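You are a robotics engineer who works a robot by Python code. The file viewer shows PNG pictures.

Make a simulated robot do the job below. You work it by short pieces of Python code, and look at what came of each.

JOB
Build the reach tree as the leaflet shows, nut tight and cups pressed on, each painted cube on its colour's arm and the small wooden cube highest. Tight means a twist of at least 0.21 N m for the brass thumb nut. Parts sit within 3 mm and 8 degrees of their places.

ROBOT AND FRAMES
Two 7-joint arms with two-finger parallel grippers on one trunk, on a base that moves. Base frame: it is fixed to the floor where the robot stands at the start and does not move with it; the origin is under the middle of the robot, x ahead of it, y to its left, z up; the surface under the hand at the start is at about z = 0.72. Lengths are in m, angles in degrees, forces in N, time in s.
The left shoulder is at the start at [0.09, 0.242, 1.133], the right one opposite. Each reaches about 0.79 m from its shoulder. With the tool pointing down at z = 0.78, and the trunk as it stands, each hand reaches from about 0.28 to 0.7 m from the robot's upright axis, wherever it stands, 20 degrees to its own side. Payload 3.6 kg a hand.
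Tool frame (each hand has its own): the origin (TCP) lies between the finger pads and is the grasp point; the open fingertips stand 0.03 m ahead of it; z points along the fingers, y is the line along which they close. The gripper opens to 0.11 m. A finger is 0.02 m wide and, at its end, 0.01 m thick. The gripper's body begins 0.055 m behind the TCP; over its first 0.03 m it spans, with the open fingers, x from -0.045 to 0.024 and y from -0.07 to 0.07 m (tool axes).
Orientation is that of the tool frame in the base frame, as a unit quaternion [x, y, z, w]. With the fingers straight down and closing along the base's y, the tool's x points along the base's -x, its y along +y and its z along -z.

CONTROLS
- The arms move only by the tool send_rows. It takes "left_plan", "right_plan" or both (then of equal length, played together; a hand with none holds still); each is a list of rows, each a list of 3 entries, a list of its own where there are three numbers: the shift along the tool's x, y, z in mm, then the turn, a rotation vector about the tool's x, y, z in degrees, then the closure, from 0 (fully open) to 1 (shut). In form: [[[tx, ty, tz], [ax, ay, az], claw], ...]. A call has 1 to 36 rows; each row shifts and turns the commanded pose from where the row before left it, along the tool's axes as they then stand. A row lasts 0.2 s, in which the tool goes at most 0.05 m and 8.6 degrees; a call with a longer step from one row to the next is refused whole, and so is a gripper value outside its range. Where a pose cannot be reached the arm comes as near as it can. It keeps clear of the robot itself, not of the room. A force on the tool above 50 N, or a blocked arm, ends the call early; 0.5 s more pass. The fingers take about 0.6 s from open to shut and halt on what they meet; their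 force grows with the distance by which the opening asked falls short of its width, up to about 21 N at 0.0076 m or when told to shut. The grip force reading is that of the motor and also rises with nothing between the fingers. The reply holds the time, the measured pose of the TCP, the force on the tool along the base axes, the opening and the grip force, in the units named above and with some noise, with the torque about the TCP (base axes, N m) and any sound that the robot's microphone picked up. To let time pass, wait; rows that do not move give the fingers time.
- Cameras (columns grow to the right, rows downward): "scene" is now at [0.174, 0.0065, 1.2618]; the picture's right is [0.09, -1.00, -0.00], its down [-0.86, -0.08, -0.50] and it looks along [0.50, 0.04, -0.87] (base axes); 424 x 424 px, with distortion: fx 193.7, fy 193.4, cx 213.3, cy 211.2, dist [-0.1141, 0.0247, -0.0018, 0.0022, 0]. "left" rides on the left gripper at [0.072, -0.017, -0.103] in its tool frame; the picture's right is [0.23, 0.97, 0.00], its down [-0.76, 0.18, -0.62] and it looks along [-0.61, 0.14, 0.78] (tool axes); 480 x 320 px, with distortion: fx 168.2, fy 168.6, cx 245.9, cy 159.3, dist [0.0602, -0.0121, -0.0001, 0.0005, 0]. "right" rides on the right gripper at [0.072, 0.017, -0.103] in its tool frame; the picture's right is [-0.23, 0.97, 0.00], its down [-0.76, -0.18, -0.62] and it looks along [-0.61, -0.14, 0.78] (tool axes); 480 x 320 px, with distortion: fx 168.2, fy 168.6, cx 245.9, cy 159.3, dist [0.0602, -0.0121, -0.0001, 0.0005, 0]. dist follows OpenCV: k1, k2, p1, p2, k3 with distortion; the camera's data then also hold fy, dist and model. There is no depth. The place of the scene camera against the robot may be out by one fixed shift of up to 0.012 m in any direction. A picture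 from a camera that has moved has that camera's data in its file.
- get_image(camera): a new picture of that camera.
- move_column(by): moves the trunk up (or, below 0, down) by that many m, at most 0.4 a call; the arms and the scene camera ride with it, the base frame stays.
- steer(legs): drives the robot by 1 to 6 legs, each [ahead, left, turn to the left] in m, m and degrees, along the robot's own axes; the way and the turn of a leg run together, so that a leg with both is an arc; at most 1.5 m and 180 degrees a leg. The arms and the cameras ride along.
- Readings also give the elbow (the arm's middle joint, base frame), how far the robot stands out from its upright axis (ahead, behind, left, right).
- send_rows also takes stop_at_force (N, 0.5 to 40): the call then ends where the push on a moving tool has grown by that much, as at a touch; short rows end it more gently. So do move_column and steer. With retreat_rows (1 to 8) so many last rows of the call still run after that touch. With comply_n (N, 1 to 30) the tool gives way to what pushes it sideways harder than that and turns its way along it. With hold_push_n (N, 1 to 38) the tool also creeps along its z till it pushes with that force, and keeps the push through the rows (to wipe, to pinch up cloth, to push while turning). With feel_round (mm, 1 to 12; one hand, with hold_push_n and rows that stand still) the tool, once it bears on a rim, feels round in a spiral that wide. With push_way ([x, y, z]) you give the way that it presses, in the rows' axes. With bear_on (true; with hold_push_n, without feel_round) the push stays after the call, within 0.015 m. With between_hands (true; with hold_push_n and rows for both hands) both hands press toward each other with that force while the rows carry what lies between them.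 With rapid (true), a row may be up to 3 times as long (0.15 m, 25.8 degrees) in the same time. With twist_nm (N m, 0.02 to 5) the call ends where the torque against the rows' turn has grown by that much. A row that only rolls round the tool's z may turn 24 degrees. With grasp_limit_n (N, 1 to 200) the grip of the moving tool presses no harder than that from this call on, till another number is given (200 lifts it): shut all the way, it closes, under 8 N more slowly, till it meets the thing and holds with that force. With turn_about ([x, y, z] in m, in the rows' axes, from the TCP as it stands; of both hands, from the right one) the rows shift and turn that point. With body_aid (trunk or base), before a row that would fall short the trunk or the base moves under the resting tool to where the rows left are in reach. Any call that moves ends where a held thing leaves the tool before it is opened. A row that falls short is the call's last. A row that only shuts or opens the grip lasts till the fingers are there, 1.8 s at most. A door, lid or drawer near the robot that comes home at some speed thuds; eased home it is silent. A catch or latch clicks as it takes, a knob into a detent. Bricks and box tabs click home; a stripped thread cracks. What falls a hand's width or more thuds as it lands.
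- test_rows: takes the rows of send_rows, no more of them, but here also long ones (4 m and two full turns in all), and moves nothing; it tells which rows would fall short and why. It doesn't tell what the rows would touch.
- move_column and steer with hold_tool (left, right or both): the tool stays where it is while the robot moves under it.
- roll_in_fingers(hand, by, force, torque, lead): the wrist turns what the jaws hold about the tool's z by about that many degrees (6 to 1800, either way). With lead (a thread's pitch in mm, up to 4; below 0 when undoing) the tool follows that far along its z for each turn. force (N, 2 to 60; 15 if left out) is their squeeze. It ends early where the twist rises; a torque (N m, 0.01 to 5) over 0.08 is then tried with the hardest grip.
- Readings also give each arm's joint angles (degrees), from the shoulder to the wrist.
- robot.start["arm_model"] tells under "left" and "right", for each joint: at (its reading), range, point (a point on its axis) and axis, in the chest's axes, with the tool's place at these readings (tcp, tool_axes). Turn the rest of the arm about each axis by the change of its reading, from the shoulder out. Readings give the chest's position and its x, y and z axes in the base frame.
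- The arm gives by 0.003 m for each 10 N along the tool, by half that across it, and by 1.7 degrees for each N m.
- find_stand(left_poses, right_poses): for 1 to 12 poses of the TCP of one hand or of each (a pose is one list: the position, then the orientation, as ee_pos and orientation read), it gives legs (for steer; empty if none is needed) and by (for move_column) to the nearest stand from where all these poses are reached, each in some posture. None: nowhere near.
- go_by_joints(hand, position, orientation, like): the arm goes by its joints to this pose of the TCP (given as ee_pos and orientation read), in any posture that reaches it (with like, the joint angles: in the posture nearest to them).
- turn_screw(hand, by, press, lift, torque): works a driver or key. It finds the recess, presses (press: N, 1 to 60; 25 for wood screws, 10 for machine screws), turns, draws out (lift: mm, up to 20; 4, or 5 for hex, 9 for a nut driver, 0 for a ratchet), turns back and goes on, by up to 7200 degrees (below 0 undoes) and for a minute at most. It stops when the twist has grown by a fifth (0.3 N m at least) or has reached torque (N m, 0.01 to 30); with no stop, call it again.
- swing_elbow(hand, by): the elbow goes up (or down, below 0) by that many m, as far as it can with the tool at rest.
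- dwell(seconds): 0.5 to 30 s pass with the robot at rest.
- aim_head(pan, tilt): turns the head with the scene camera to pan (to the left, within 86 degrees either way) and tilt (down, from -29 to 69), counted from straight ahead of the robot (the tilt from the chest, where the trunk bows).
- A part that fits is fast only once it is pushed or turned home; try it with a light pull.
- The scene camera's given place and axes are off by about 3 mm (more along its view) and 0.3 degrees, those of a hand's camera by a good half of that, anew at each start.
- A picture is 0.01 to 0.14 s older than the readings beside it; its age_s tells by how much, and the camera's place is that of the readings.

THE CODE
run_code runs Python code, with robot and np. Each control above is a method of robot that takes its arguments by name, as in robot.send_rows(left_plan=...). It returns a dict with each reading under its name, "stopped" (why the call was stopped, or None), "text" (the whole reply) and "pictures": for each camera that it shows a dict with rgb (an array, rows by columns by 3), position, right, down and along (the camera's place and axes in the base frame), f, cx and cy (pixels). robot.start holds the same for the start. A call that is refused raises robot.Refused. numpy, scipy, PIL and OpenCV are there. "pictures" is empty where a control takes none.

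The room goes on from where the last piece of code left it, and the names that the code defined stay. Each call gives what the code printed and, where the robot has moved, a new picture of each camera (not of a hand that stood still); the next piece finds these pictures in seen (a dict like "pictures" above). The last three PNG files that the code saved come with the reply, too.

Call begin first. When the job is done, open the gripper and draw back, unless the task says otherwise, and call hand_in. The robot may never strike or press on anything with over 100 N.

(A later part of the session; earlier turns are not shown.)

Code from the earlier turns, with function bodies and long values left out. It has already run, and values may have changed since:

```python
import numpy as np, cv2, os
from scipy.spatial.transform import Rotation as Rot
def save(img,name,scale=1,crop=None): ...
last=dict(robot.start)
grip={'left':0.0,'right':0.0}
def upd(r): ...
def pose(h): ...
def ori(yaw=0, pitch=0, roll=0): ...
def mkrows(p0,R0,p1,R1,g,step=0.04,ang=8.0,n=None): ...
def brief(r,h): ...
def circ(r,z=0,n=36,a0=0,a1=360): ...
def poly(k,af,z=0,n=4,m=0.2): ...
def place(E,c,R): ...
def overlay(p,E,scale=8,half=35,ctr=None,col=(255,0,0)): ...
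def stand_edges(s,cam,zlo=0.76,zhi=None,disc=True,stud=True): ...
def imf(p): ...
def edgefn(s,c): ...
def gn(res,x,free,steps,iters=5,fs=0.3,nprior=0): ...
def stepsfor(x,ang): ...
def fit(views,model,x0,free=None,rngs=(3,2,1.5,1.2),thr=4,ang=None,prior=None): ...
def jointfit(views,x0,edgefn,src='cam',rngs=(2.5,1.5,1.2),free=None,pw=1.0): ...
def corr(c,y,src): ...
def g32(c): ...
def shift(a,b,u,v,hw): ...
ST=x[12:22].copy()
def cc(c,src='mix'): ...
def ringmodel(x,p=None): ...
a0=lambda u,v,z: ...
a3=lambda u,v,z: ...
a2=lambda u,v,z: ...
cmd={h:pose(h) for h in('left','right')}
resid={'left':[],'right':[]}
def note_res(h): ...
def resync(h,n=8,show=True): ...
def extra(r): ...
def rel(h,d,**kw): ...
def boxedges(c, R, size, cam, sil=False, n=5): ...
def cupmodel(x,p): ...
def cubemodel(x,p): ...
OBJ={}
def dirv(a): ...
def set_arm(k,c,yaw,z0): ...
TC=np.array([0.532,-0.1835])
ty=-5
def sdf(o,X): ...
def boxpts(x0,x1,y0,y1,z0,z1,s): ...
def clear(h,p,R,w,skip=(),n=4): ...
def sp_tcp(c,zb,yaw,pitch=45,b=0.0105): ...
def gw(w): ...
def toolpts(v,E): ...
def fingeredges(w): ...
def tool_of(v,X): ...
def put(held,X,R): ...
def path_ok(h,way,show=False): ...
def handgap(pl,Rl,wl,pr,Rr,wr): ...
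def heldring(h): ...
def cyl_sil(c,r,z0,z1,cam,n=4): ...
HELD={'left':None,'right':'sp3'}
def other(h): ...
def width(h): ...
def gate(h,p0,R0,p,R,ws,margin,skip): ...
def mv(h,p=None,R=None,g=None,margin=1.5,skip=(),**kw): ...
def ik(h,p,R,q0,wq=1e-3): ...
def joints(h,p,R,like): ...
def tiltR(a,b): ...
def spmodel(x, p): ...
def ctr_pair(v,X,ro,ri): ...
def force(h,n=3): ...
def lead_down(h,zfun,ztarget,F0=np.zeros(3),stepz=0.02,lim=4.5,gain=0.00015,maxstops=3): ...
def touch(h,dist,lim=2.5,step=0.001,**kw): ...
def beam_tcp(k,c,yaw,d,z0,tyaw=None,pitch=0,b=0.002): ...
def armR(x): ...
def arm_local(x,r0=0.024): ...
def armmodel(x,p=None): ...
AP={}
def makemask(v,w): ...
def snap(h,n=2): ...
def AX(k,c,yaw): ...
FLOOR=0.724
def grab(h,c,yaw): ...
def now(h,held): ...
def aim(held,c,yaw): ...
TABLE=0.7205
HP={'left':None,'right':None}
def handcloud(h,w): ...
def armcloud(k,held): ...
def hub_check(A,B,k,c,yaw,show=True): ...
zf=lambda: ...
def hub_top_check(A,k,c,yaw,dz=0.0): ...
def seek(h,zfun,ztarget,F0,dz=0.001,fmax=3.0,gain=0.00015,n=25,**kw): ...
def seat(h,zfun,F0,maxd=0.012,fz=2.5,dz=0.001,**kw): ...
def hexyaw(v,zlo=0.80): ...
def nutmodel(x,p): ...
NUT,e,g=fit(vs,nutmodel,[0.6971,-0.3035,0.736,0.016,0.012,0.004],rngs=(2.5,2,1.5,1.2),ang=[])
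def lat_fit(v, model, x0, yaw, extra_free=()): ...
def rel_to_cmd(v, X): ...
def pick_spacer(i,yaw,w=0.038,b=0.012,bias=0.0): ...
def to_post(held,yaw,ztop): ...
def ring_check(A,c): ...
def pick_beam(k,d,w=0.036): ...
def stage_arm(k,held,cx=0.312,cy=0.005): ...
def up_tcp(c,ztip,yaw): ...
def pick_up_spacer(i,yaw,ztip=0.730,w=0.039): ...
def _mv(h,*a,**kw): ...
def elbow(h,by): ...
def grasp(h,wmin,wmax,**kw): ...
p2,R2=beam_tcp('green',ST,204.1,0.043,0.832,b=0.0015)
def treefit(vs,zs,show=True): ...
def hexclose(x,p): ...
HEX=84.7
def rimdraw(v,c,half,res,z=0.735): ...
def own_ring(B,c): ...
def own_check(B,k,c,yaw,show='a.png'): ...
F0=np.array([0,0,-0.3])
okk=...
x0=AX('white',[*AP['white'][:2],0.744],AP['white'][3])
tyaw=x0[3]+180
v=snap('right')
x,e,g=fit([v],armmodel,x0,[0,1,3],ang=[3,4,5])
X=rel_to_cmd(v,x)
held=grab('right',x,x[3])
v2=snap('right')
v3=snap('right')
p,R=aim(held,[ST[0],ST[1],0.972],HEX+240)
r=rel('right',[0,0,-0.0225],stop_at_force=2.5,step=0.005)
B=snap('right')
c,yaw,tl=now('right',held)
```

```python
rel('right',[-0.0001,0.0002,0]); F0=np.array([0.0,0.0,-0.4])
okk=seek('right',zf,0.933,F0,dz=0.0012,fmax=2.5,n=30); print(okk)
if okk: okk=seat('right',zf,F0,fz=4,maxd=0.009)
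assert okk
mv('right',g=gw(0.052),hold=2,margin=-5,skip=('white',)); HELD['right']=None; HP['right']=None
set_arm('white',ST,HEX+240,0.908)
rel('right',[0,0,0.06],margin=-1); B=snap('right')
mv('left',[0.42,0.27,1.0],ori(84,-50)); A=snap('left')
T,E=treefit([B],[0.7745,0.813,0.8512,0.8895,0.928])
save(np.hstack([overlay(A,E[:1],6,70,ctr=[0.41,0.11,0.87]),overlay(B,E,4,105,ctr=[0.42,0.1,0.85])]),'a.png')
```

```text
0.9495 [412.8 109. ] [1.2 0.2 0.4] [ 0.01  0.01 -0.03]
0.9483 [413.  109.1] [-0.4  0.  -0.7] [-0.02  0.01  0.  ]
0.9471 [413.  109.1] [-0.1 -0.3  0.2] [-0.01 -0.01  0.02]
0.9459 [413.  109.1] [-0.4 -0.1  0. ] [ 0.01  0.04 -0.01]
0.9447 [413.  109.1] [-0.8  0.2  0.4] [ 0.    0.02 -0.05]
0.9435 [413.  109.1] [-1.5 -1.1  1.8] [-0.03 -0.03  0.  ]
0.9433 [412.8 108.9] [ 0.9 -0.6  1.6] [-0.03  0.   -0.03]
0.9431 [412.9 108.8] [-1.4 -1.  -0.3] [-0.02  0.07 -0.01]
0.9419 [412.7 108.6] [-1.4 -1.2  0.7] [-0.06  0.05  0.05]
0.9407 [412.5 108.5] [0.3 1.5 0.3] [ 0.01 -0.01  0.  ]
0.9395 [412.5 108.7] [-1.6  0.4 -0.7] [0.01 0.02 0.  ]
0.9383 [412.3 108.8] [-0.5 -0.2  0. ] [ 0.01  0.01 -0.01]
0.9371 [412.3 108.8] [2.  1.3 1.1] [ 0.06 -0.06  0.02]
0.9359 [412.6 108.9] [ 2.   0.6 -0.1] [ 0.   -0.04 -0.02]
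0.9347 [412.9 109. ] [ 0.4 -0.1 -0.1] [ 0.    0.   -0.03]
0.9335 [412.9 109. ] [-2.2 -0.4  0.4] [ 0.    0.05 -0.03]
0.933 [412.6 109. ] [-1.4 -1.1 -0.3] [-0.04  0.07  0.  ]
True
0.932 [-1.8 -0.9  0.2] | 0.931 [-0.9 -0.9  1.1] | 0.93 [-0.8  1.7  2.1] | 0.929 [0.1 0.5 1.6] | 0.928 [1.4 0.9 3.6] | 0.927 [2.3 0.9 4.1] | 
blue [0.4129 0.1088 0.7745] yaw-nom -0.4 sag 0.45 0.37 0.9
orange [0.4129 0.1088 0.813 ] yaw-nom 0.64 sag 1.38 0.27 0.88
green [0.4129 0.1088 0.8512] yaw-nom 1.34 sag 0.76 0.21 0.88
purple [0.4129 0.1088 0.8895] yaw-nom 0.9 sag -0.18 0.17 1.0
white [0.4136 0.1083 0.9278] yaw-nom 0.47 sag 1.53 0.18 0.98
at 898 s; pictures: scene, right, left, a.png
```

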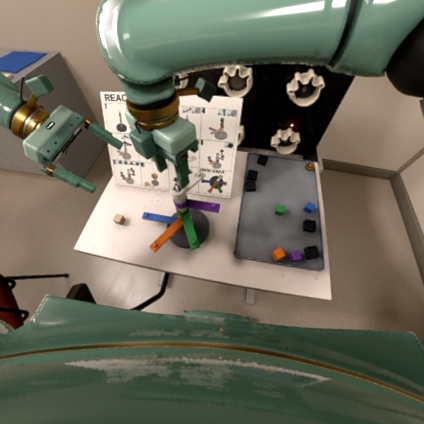

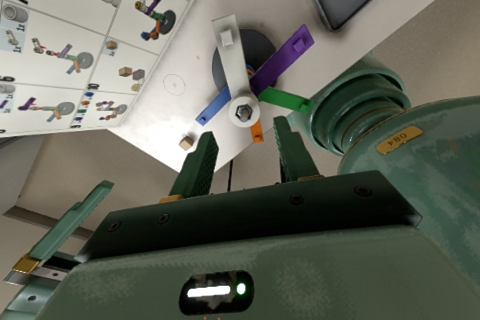

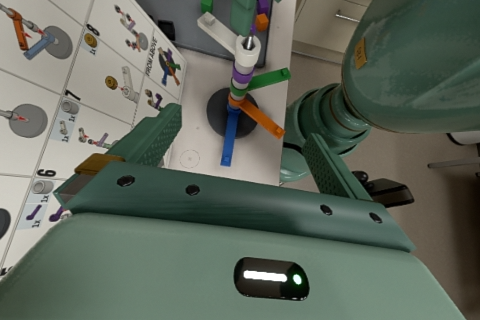

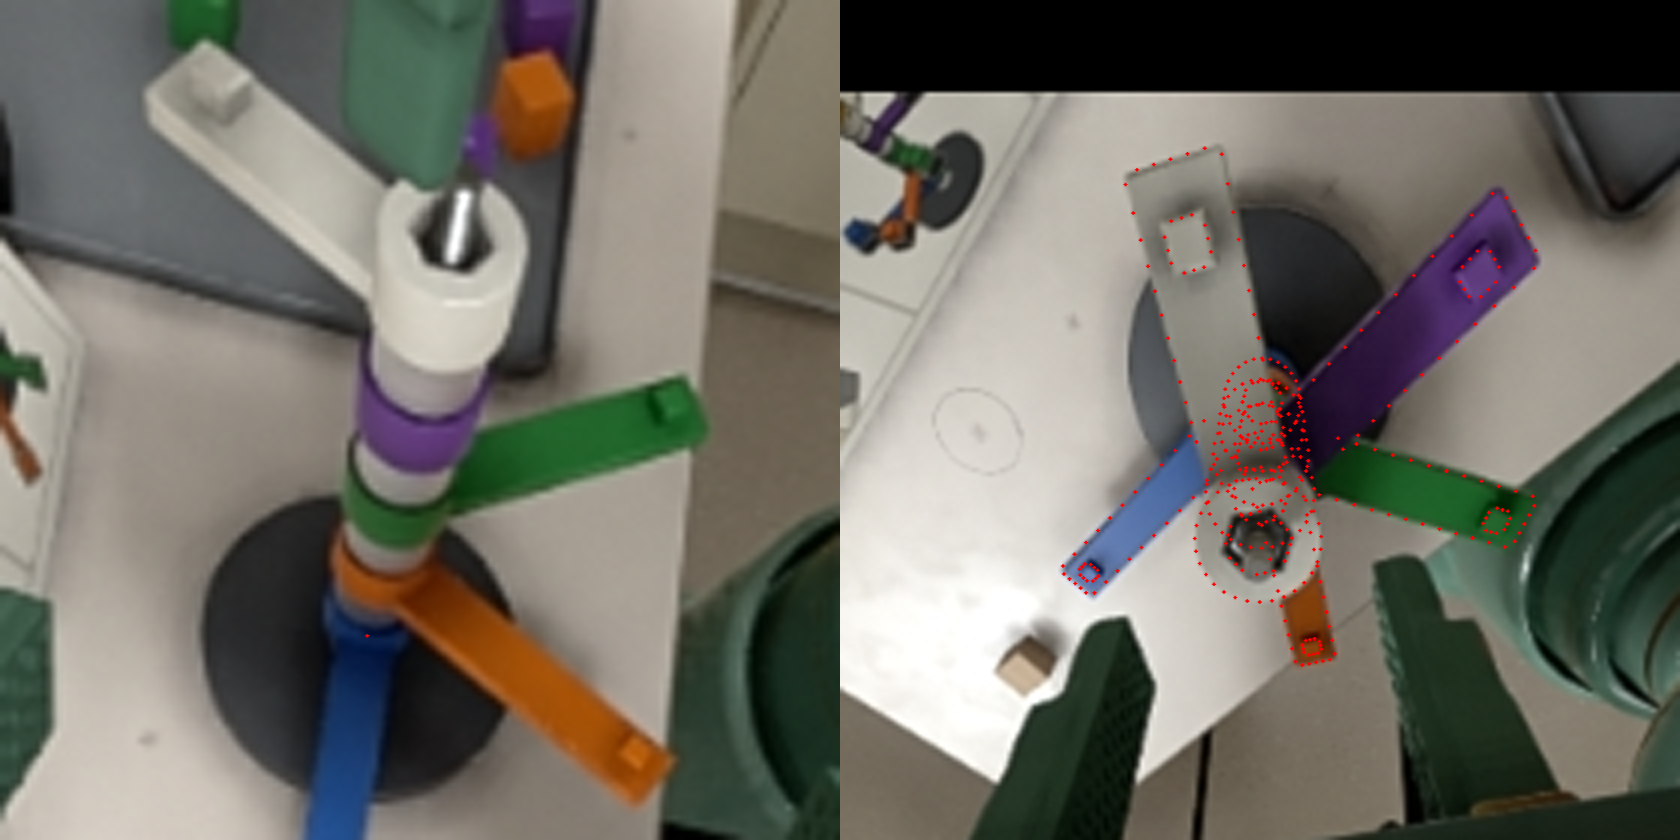

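```python
rel('right',[0,0,0.02]); mv('right',[0.45,-0.12,1.0],ori(100,0)); mv('right',[0.56,-0.25,0.92],ori(85,0),g=gw(0.07))
p,R=up_tcp(NUT,FLOOR+0.003,85)
print(robot.test_rows(right_plan=mkrows(*cmd['right'],p,R,0.))['text'])
def column(by):
    r=upd(robot.move_column(by=by,hold_tool='both')); extra(r)
    for h in('left','right'): resid[h]=[]; note_res(h); print(h,np.round(resid[h][-1][:3]*1000,1),np.round(np.degrees(resid[h][-1][3:]),1),last[h+'_joint angles'])
    print(last['chest position'],last['chest axes'],last['trunk travel left (down, up)'],last['stands out'],r['stopped'])
column(-0.11)
print(path_ok('right',[(p+[0,0,0.06],R),(p,R)],True))
```

```text
right hand would fall short: row 5, 6 (row 5: the arm is stretched; short by 0.003 m and 0.0 degrees; the last pose is in reach with the trunk moved by -0.15 m; with body_aid the robot looks for a place from which the rows are in reach)
left [ 2.1 -0.4  0.5] [-0.1  0.1 -0. ] [62.6, 72.1, -13.6, 117.6, -82.8, 111.4, -81.8]
right [-1.7 -0.8  0.9] [-0.  -0.2  0.1] [137.4, 46.7, -111.3, 100.2, 141.4, -104.7, -2.7]
[0.1197, -0.0003, 1.0257] [[0.9441, 0.0, -0.3296], [0.0, 1.0, -0.0001], [0.3296, 0.0001, 0.9441]] [-0.138, 0.625] [0.616, 0.272, 0.611, 0.524] None
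True
at 904 s; pictures: scene, right
```

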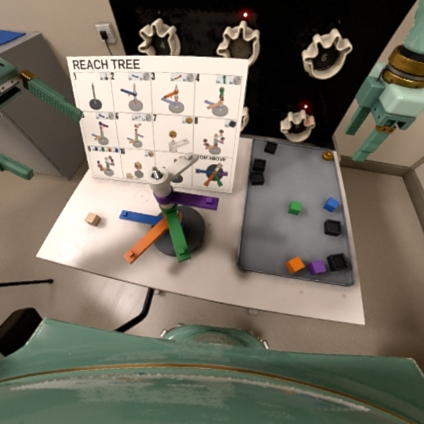

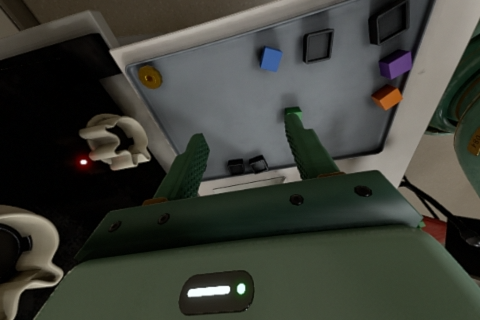

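```python
mv('right',[0.69,-0.26,0.80],ori(85,-5),g=gw(0.08)); resync('right',2); N1=snap('right',3)
mv('right',[0.69,-0.30,0.80],ori(-5,5)); N2=snap('right',3); print(last['right_joint angles'])
mv('right',[0.675,-0.285,0.775],ori(-35,42)); N3=snap('right',3)
def gam(im,g=0.7): return (255*(im/255.)**g).astype(np.uint8)
save(np.hstack([gam(overlay(v,np.zeros((1,6)),12,24,ctr=[NUT[0],NUT[1],0.732])) for v in(N1,N2,N3)]),'a.png')
save(np.hstack([rimdraw(v,[0.70,-0.30],0.05,0.00015) for v in(N1,N2)]),'b.png')
```

```text
resync right 2 [-0.4 -0.2 -0.5] [0.07 0.13 0.04]
[122.4, 33.2, -122.1, 64.6, 131.9, -81.4, 54.3]
at 913 s; pictures: scene, right, a.png, b.png
```

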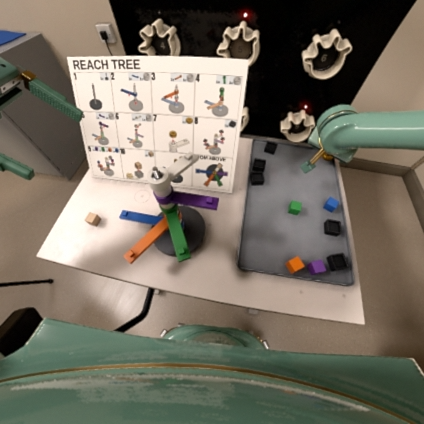

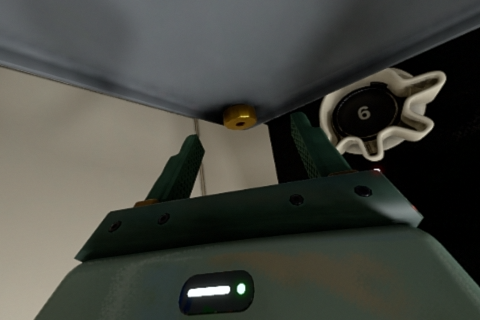

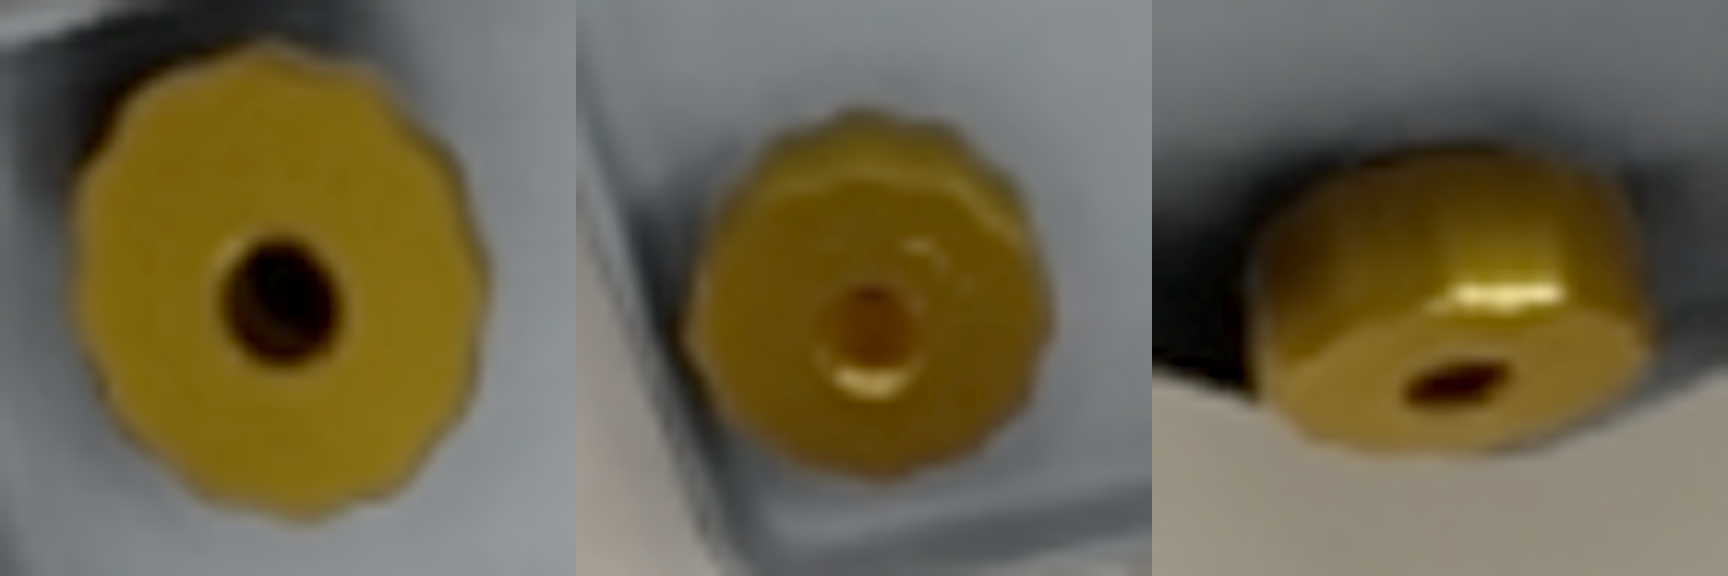

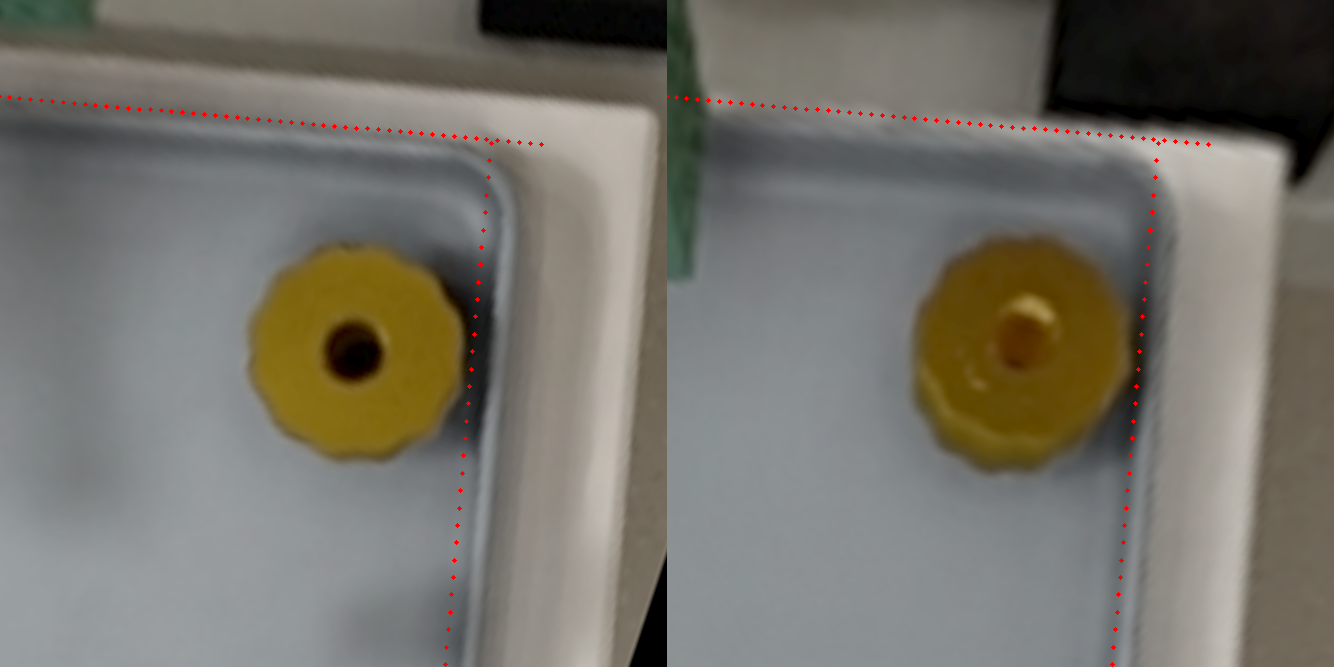

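```python
def nutm(x,p):
    cam=p['position']-x[:3]; b=np.degrees(np.arctan2(cam[1],cam[0])); d=np.linalg.norm(cam[:2])
    E=[poly(12,x[4],0,3,0.25),circ(x[6],0,12)]
    lo=circ(x[4]/2+0.0003,-x[5],9,b-x[3]-45,b-x[3]+45)
    if d<0.05: lo[:,2]+=50
    return place(np.vstack(E+[lo]),x[:3],x[3])
NUT,e,g=fit([N1,N2,N3],nutm,[0.697,-0.303,0.7365,0,0.031,0.012,0.0045],rngs=(2.5,2,1.5,1.2),ang=[3]); print(NUT,e)
n1,e,g=fit([N1],nutm,NUT,[0,1,3],rngs=(2,1.5,1.2),ang=[3]); print(n1,e)
OBJ['nut']=[('c',NUT[:2],0.016,FLOOR,NUT[2])]
OBJ['rim']=[('b',TC+dirv(ty)[:2]*s,ty,0.003,0.13,TABLE,0.735) for s in(-0.2085,0.2065)]+[('b',TC+dirv(ty+90)[:2]*s,ty,0.208,0.003,TABLE,0.735) for s in(-0.1255,0.1305)]
yawn=90+n1[3]
mv('right',[0.68,-0.29,0.81],ori(-5,5)); mv('right',[0.69,-0.30,0.81],ori(yawn,0),g=gw(0.05)); mv('right',[NUT[0],NUT[1],0.778],g=gw(0.037)); resync('right',3); v=snap('right')
n2,e,g=fit([v],nutm,n1,[0,1],rngs=(3,2,1.5,1.2),ang=[3]); X=rel_to_cmd(v,n2); print(n2,X,e, v['R0'].inv().apply(n2[:3]-v['p0']))
save(np.hstack([gam(overlay(q,nutm(NUT,q),10,24)) for q in(N1,N3)]+[gam(overlay(v,np.vstack([nutm(n2,v),toolpts(v,fingeredges(0.037))]),6,40,ctr=n2[:3]))]),'a.png')
```

```text
[ 0.6968 -0.3034  0.7371  1.9348  0.0318  0.0125  0.0043] 0.3951925368367665
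[ 0.6966 -0.3035  0.7371  0.5902  0.0318  0.0125  0.0043] 0.2532713787282895
resync right 3 [-1.3  1.2 -0.1] [ 0.16 -0.04  0.07]
[ 0.6967 -0.3034  0.7371  0.5902  0.0318  0.0125  0.0043] [ 0.6963 -0.3027  0.7371] 0.38695622177513533 [ 0.0006 -0.0007  0.0408]
at 918 s; pictures: scene, right, a.png
```

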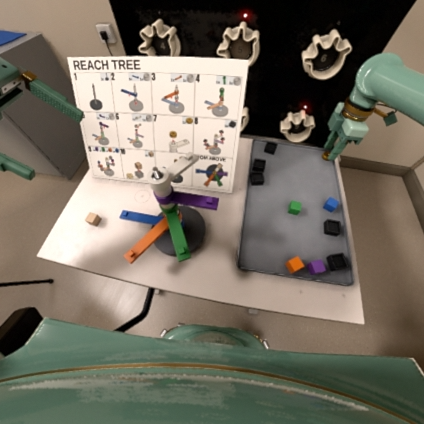

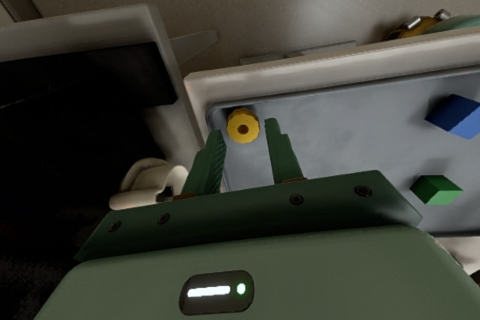

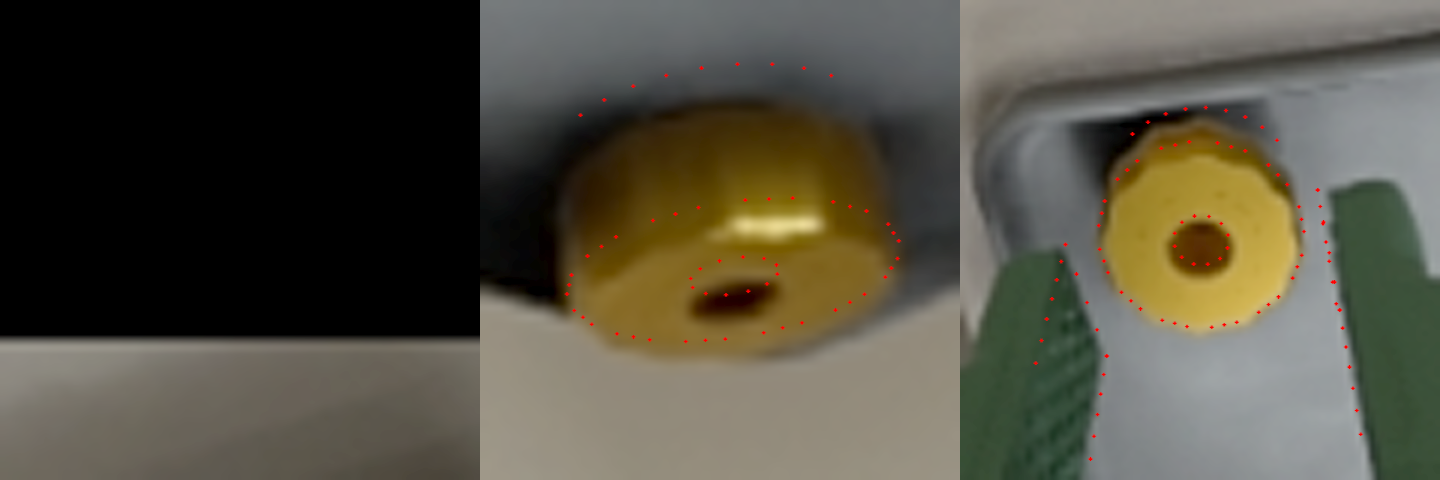

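```python
NUT,e,g=fit([N1,N2,N3,v],nutm,[0.6968,-0.3032,0.7397,0.6,0.031,0.012,0.0045],rngs=(2,1.5,1.2),ang=[3]); print(NUT,e)
n2,e,g=fit([v],nutm,NUT,[0,1],rngs=(2,1.5,1.2),ang=[3]); X=rel_to_cmd(v,n2); print(n2,X,e, v['R0'].inv().apply(n2[:3]-v['p0']))
save(np.hstack([gam(overlay(q,nutm(NUT,q),10,24,ctr=NUT[:3])) for q in(N2,N3)]+[gam(overlay(v,np.vstack([nutm(n2,v),toolpts(v,fingeredges(0.037))]),6,40,ctr=n2[:3]))]),'a.png')
```

```text
[ 0.6967 -0.3033  0.7397  0.0792  0.0294  0.012   0.0048] 0.22890812164703772
[ 0.6968 -0.3033  0.7397  0.0792  0.0294  0.012   0.0048] [ 0.6963 -0.3027  0.7397] 0.1678480616847554 [ 0.0005 -0.0008  0.0382]
at 918 s; pictures: a.png
```

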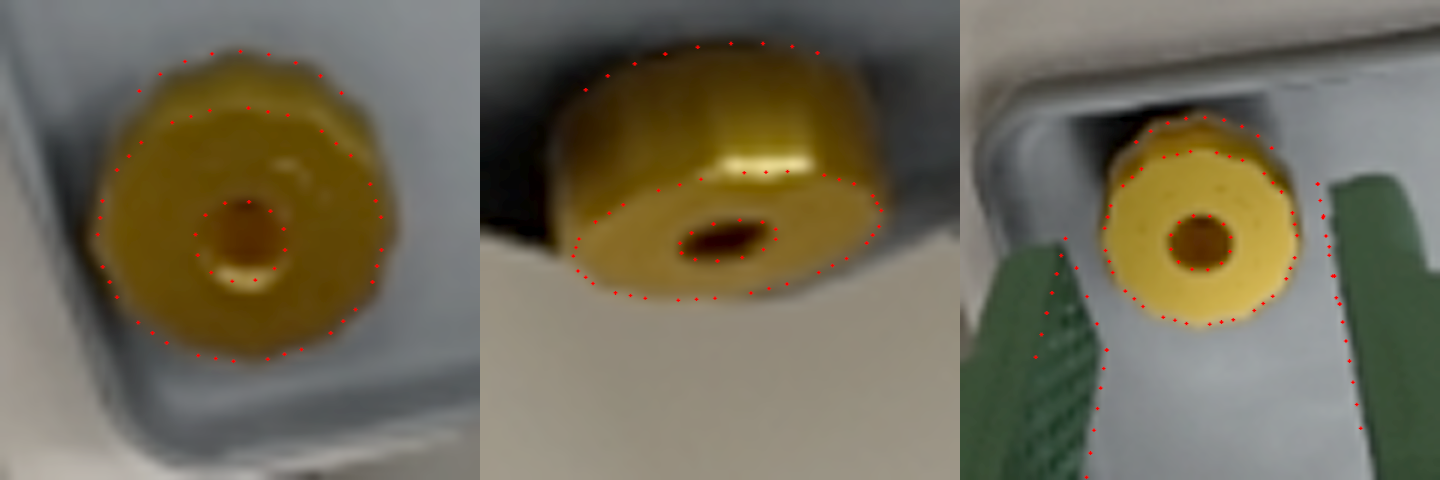

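```python
p=cmd['right'][0]+cmd['right'][1].apply([0.0005,0,0]); p[2]=0.7595
r=mv('right',p,stop_at_force=3,step=0.003,margin=-3,skip=('nut',),quiet=False); print(force('right'))
assert cmd['right'][0][2]<0.7625
grasp('right',0.027,0.033); HELD['right']='nut'; zn=0.7397
held={'c':np.array([0,0,cmd['right'][0][2]-zn]),'R':cmd['right'][1].inv()}; print(held['c'])
v2=snap('right'); rel('right',[0,0,0.03],margin=-5,step=0.015); v3=snap('right'); print(force('right',5))
c=now('right',held)[0]
n3,e,g=fit([v3],nutm,[*c,0.6,*NUT[4:]],[0,1],rngs=(3,2,1.5,1.2),ang=[3]); print(n3,e,v3['R0'].inv().apply(n3[:3]-v3['p0']))
save(np.hstack([gam(overlay(v2,np.zeros((1,6)),10,36,ctr=c-[0,0,0.03])),gam(overlay(v3,np.vstack([nutm(n3,v3),toolpts(v3,fingeredges(last['right_gripper_width']))]),10,36,ctr=c))]),'a.png')
```

```text
right t 920.1 p [ 0.6968 -0.3023  0.7589] yaw/tilt [90.6  0.1 -0.1] F [0.3, -0.8, -0.9] T [-0.02, 0.02, 0.02] w 0.037 gf 0.1 stop None
   err [ 1.3  0.4 -0.6] [-0.1 -0.  -0. ]
(array([0.3, 0.2, 0. ]), array([ 0.04,  0.02, -0.01]))
right t 921.8 p [ 0.6963 -0.3025  0.7591] yaw/tilt [90.6  0.1 -0.1] F [0.1, 0.3, -0.2] T [0.02, -0.04, 0.02] w 0.0312 gf 20.8 stop None
   err [ 0.8  0.2 -0.4] [-0.1 -0.  -0. ]
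[0.     0.     0.0198]
(array([-0.3,  0.1, -0.9]), array([0.  , 0.01, 0.  ]))
[ 0.6956 -0.3027  0.7697  0.6     0.0294  0.012   0.0048] 0.14600145842237844 [-0.0003  0.0001  0.0211]
at 925 s; pictures: scene, right, a.png
```

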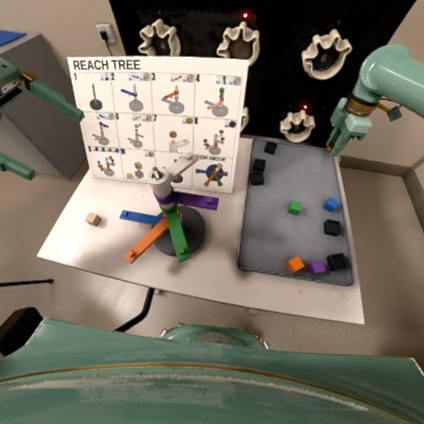

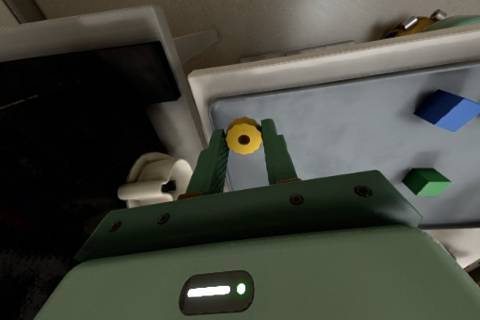

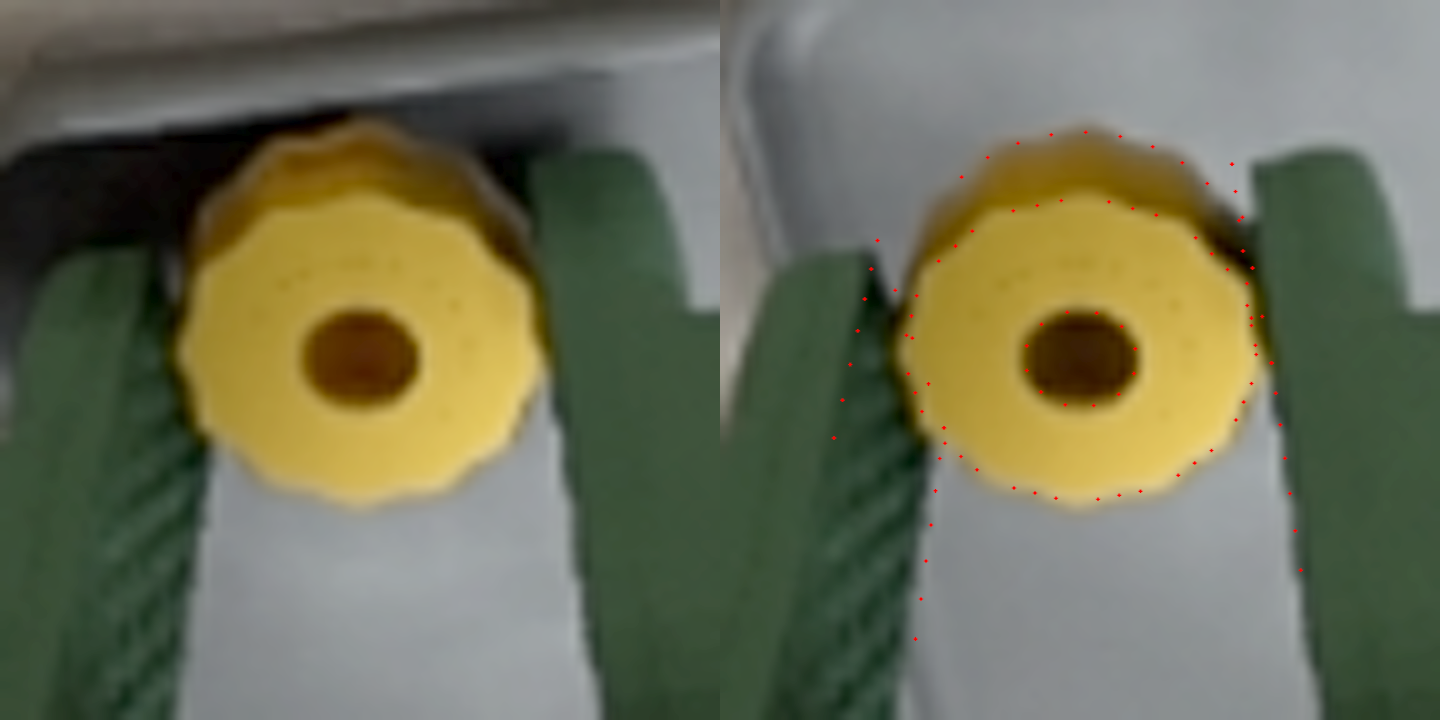

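```python
rel('right',[-0.02,0.02,0.08]); mv('right',[0.50,-0.15,0.98]); column(0.11)
def nut_at(c,yaw):
    R=ori(yaw,0); return np.array(c)-R.apply(held['c']),R
p,R=nut_at([ST[0],ST[1],0.968],130); mv('right',p+[0,-0.1,0.01],R); mv('right',p,R); resync('right',3); mv('right',p,R,hold=1); print(last['right_joint angles'])
mv('left',[0.425,0.235,0.965],ori(84,-62)); print(last['left_joint angles'])
A=snap('left',3); B=snap('right',3); c=now('right',held)[0]
save(np.hstack([gam(overlay(q,np.vstack([stand_edges(np.r_[ST[:9],0.9435],q['position'],disc=False)[-8:],circ(0.0155,0,24)+np.r_[c,0,0,0]]),10,36,ctr=c-[0,0,0.015])) for q in(A,B)]),'a.png')
```

```text
left [ 2.3  0.1 -0.2] [-0.   0.1 -0.1] [45.0, 68.1, -22.6, 111.5, -89.9, 102.2, -92.6]
right [ 0.9 -1.8  1.5] [-0.1 -0.  -0. ] [117.0, 35.7, -102.2, 102.8, 133.1, -101.5, 6.0]
[0.0721, -0.0002, 1.1318] [[0.9796, 0.0, -0.2008], [0.0, 1.0, -0.0001], [0.2008, 0.0001, 0.9796]] [-0.248, 0.515] [0.557, 0.272, 0.602, 0.469] None
resync right 3 [ 0.3 -0.9  1.9] [-0.05  0.04  0.1 ]
[114.4, -6.2, -94.3, 86.4, 135.3, -102.9, -6.2]
[35.7, 61.2, -20.7, 109.7, -83.8, 92.9, -94.6]
at 936 s; pictures: scene, right, left, a.png
```

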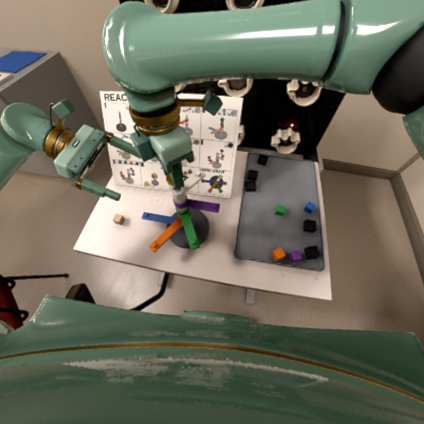

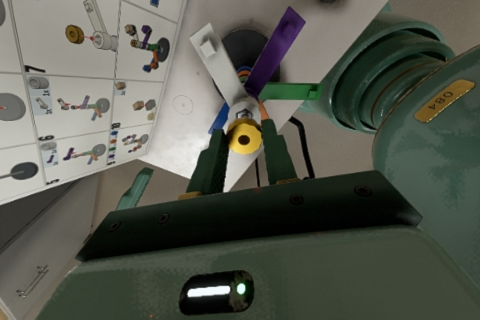

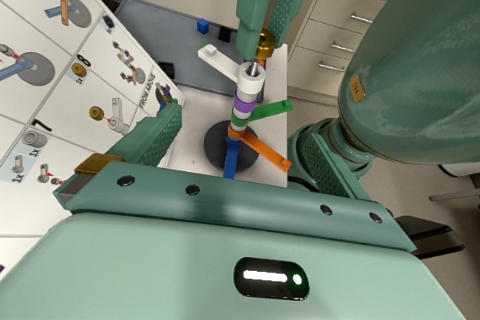

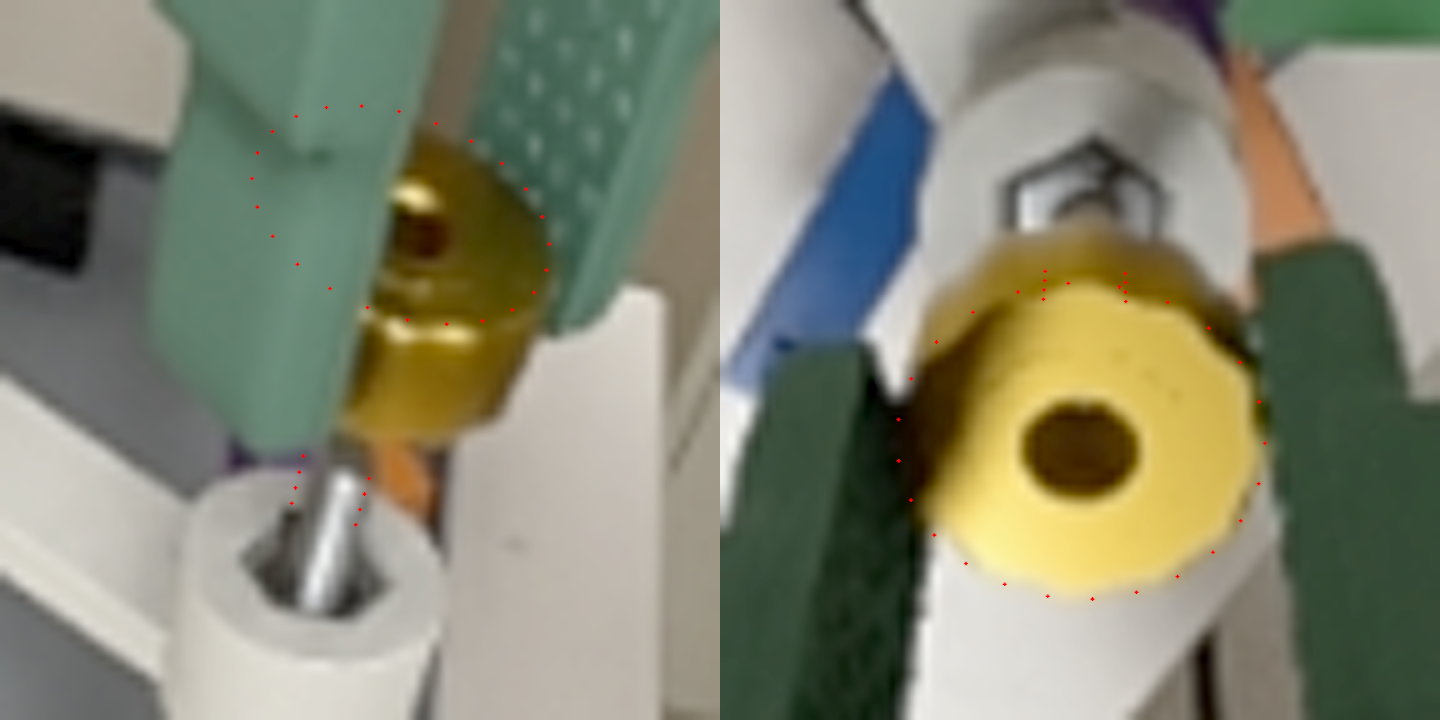

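```python
def holem(x,p): return place(circ(0.0048,0,16),x[:3],0)
def hubtop(x,p): return place(np.vstack([circ(0.0168,0,36),poly(6,0.0172,0,4,0.2)]),x[:3],x[3])
def nut_offset(vs,c,inits):
    A_=[];b_=[];t=[]
    for v,ini in zip(vs,inits):
        v=dict(v,mask=None)
        xh,e1,g=fit([v],holem,c+ini,[0,1],rngs=(3,2,1.5),ang=[])
        d=v['position']-c; d[2]=0; d/=np.linalg.norm(d); n=np.array([-d[1],d[0],0])
        def hm(x,p):
            E=hubtop(x,p); k=(E[:,:3]-x[:3])@d<-0.002; E[k,2]+=50; return E
        xw,e2,g=fit([v],hm,[ST[0],ST[1],0.9278,HEX],[0,1],rngs=(3,2,1.5),ang=[3])
        o=(xw[:3]-xh[:3]); print(v['hand'],'hub-nut',np.round(o[:2]*1000,1),'sideways',np.round(n[:2],2),round(o@n*1000,2),round(e1,2),round(e2,2)); A_.append(n[:2]); b_.append(o@n)
        t.append(gam(overlay(v,np.vstack([holem(xh,v),hm(xw,v)]),10,36,ctr=c-[0,0,0.02])))
    save(np.hstack(t),'a.png'); return np.linalg.lstsq(np.array(A_),np.array(b_),rcond=None)[0]
d=nut_offset([A,B],c,[np.array([-0.0018,0.001,0]),np.zeros(3)]); print(d*1000)
```

```text
left hub-nut [-1.  -2.7] sideways [-0.98  0.2 ] 0.48 0.36 0.37
right hub-nut [ 0.6 -1. ] sideways [0.91 0.42] 0.11 0.16 0.14
[-0.3055  0.9191]
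at 936 s; pictures: a.png
```

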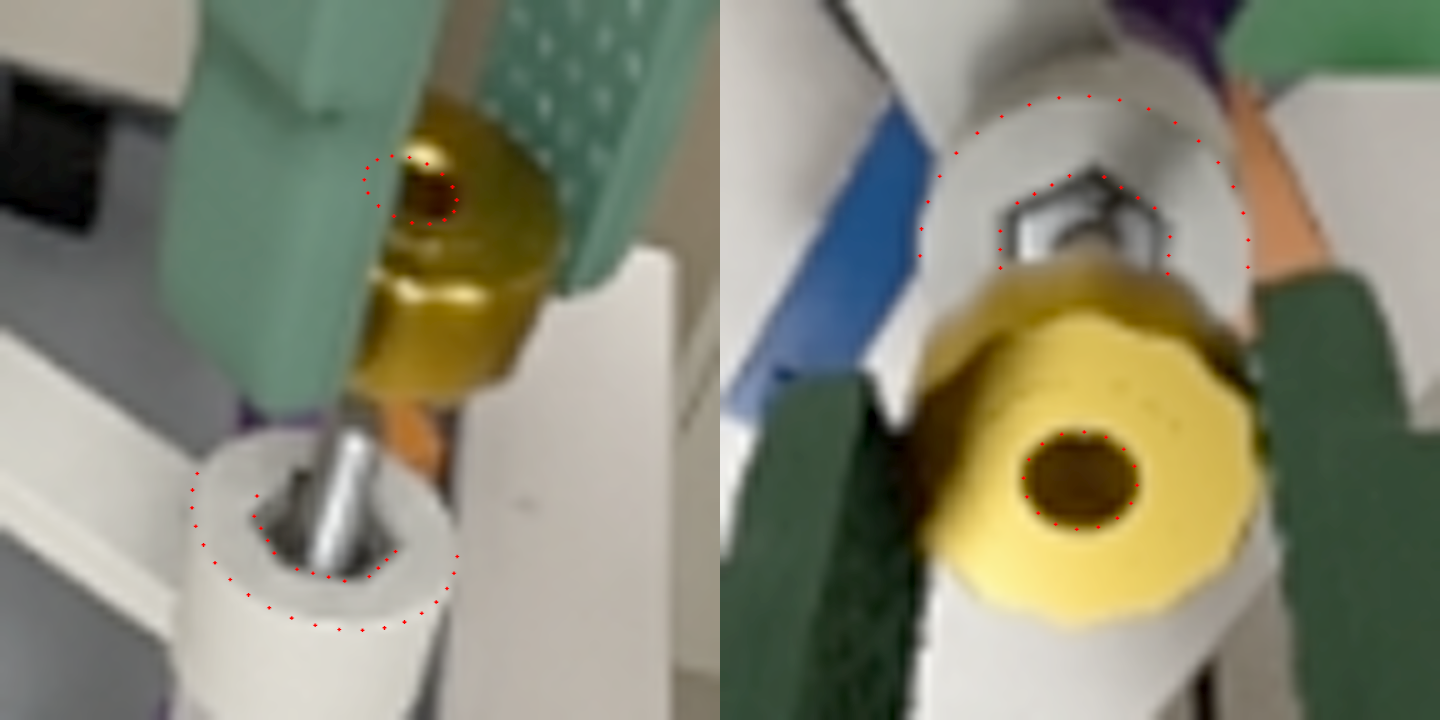

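```python
rel('right',[0.0002,-0.0003,-0.005],stop_at_force=3,step=0.003); F0,_=force('right',8); print('F0',F0)
F0=np.array([0,0,-0.8])
for i in range(22):
    F,T=force('right',4); d=F-F0; print(round(zf(),4),np.round(cmd['right'][0][:2]*1000,1),np.round(d,1),T)
    if d[2]>3.5 and np.linalg.norm(d[:2])<1.3: break
    lat=np.clip(d[:2]*0.00012,-0.0004,0.0004) if np.linalg.norm(d[:2])>1.0 else np.zeros(2)
    rel('right',[*lat,-0.001 if d[2]<1.5 else (-0.0004 if d[2]<3.5 else 0)],margin=-10)
A=snap('left',3); B=snap('right',3); c=now('right',held)[0]
d=nut_offset([A,B],c,[np.array([-0.0018,0.001,0]),np.zeros(3)]); print(d*1000)
```

```text
F0 [-0.1 -0.2 -0.1]
0.963 [413.1 108.5] [-0.8  0.  -0.5] [-0.02  0.01 -0.03]
0.962 [413.1 108.5] [ 1.5 -0.7  0.7] [-0.01  0.01  0.  ]
0.961 [413.3 108.4] [ 0.6 -1.  -0.5] [-0.01  0.01  0.  ]
0.96 [413.4 108.3] [ 0.2 -0.4 -0.5] [0.01 0.   0.01]
0.959 [413.4 108.3] [0.5 0.8 0.7] [-0.02  0.01 -0.01]
0.958 [413.4 108.3] [-0.9  1.7  1.8] [ 0.06  0.08 -0.02]
0.9576 [413.3 108.5] [-2.2  1.5  3.5] [0.07 0.08 0.02]
0.9576 [413.  108.7] [-2.4  1.8  1.7] [ 0.08  0.06 -0.01]
0.9572 [412.7 108.9] [-0.8  0.3  5. ] [ 0.01  0.09 -0.02]
left hub-nut [ 0.4 -1.2] sideways [-0.98  0.2 ] -0.61 0.44 0.25
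right hub-nut [-0.5 -0.5] sideways [0.9  0.43] -0.67 0.19 0.77
[ 0.2171 -2.0098]
at 952 s; pictures: scene, right, a.png
```

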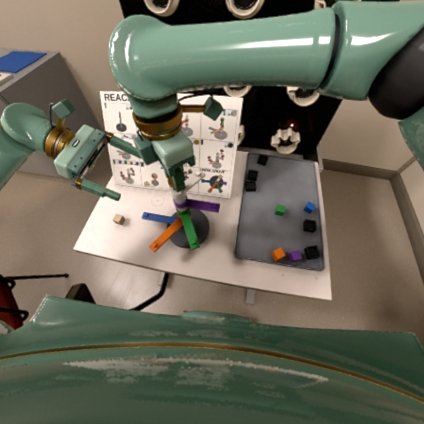

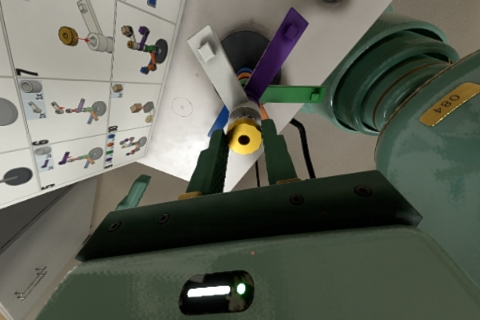

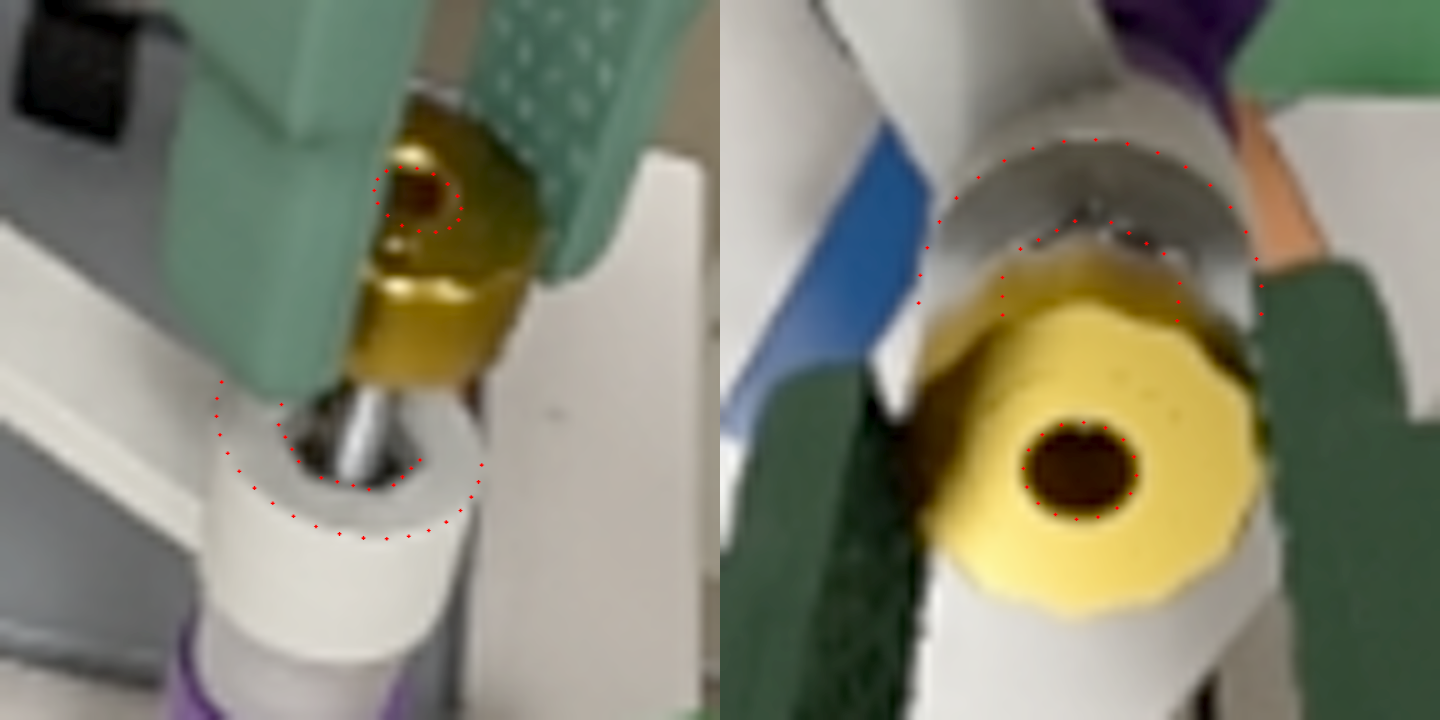

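```python
def roll(h,deg,push=None,per=15,**kw):
    n=int(np.ceil(abs(deg)/per)); rows=[[[0,0,0],[0,0,deg/n],grip[h]]]*n+[[[0,0,0],[0,0,0],grip[h]]]*2
    if push: kw['hold_push_n']=push
    r=upd(robot.send_rows(**{h+'_plan':rows},**kw)); p,R=cmd[h]
    if r['stopped']: cmd[h]=pose(h)
    else: cmd[h]=(np.r_[p[:2],pose(h)[0][2] if push else p[2]],R*Rot.from_rotvec([0,0,np.radians(deg)]))
    resid[h]=[]; note_res(h); brief(r,h); extra(r); print('   j7',last[h+'_joint angles'][6]); return r
roll('right',-70,push=4); roll('right',-70,push=4)
for i in range(4): roll('right',72,push=5)
A=snap('left',2); save(gam(overlay(A,np.zeros((1,6)),10,40,ctr=[ST[0],ST[1],0.94])),'a.png')
```

```text
right t 953.9 p [0.4134 0.1093 0.9747] yaw/tilt [-160.3    0.2    0.2] F [-2.0, -0.4, -0.5] T [-0.01, 0.06, -0.02] w 0.0312 gf 20.7 stop None
   j7 -66.2
right t 955.6 p [0.413  0.1084 0.9681] yaw/tilt [-89.9   0.2  -0.2] F [-3.2, -2.1, 4.3] T [-0.02, 0.21, 0.01] w 0.0312 gf 21.3 stop None
   j7 -126.5
right t 957.4 p [0.4129 0.1086 0.9678] yaw/tilt [-161.8    0.2   -0. ] F [-4.3, -1.8, 2.9] T [0.0, 0.03, 0.03] w 0.0312 gf 20.9 stop None
   j7 -66.6
right t 959.0 p [0.4122 0.1097 0.9663] yaw/tilt [125.8   0.2  -0.2] F [-3.3, 0.9, 5.8] T [-0.02, 0.1, 0.01] w 0.0312 gf 20.8 stop None
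   j7 -4.6
right t 960.6 p [0.4124 0.1097 0.9659] yaw/tilt [54.   0.   0.3] F [-3.9, 0.0, 5.6] T [0.0, 0.06, 0.0] w 0.0312 gf 21.1 stop None
   j7 56.1
right t 962.3 p [0.412  0.1088 0.9654] yaw/tilt [-18.3  -0.1   0.2] F [-0.4, 0.8, 3.2] T [0.02, -0.04, -0.01] w 0.0312 gf 21.4 stop None
   j7 114.0
at 963 s; pictures: scene, right, a.png
```

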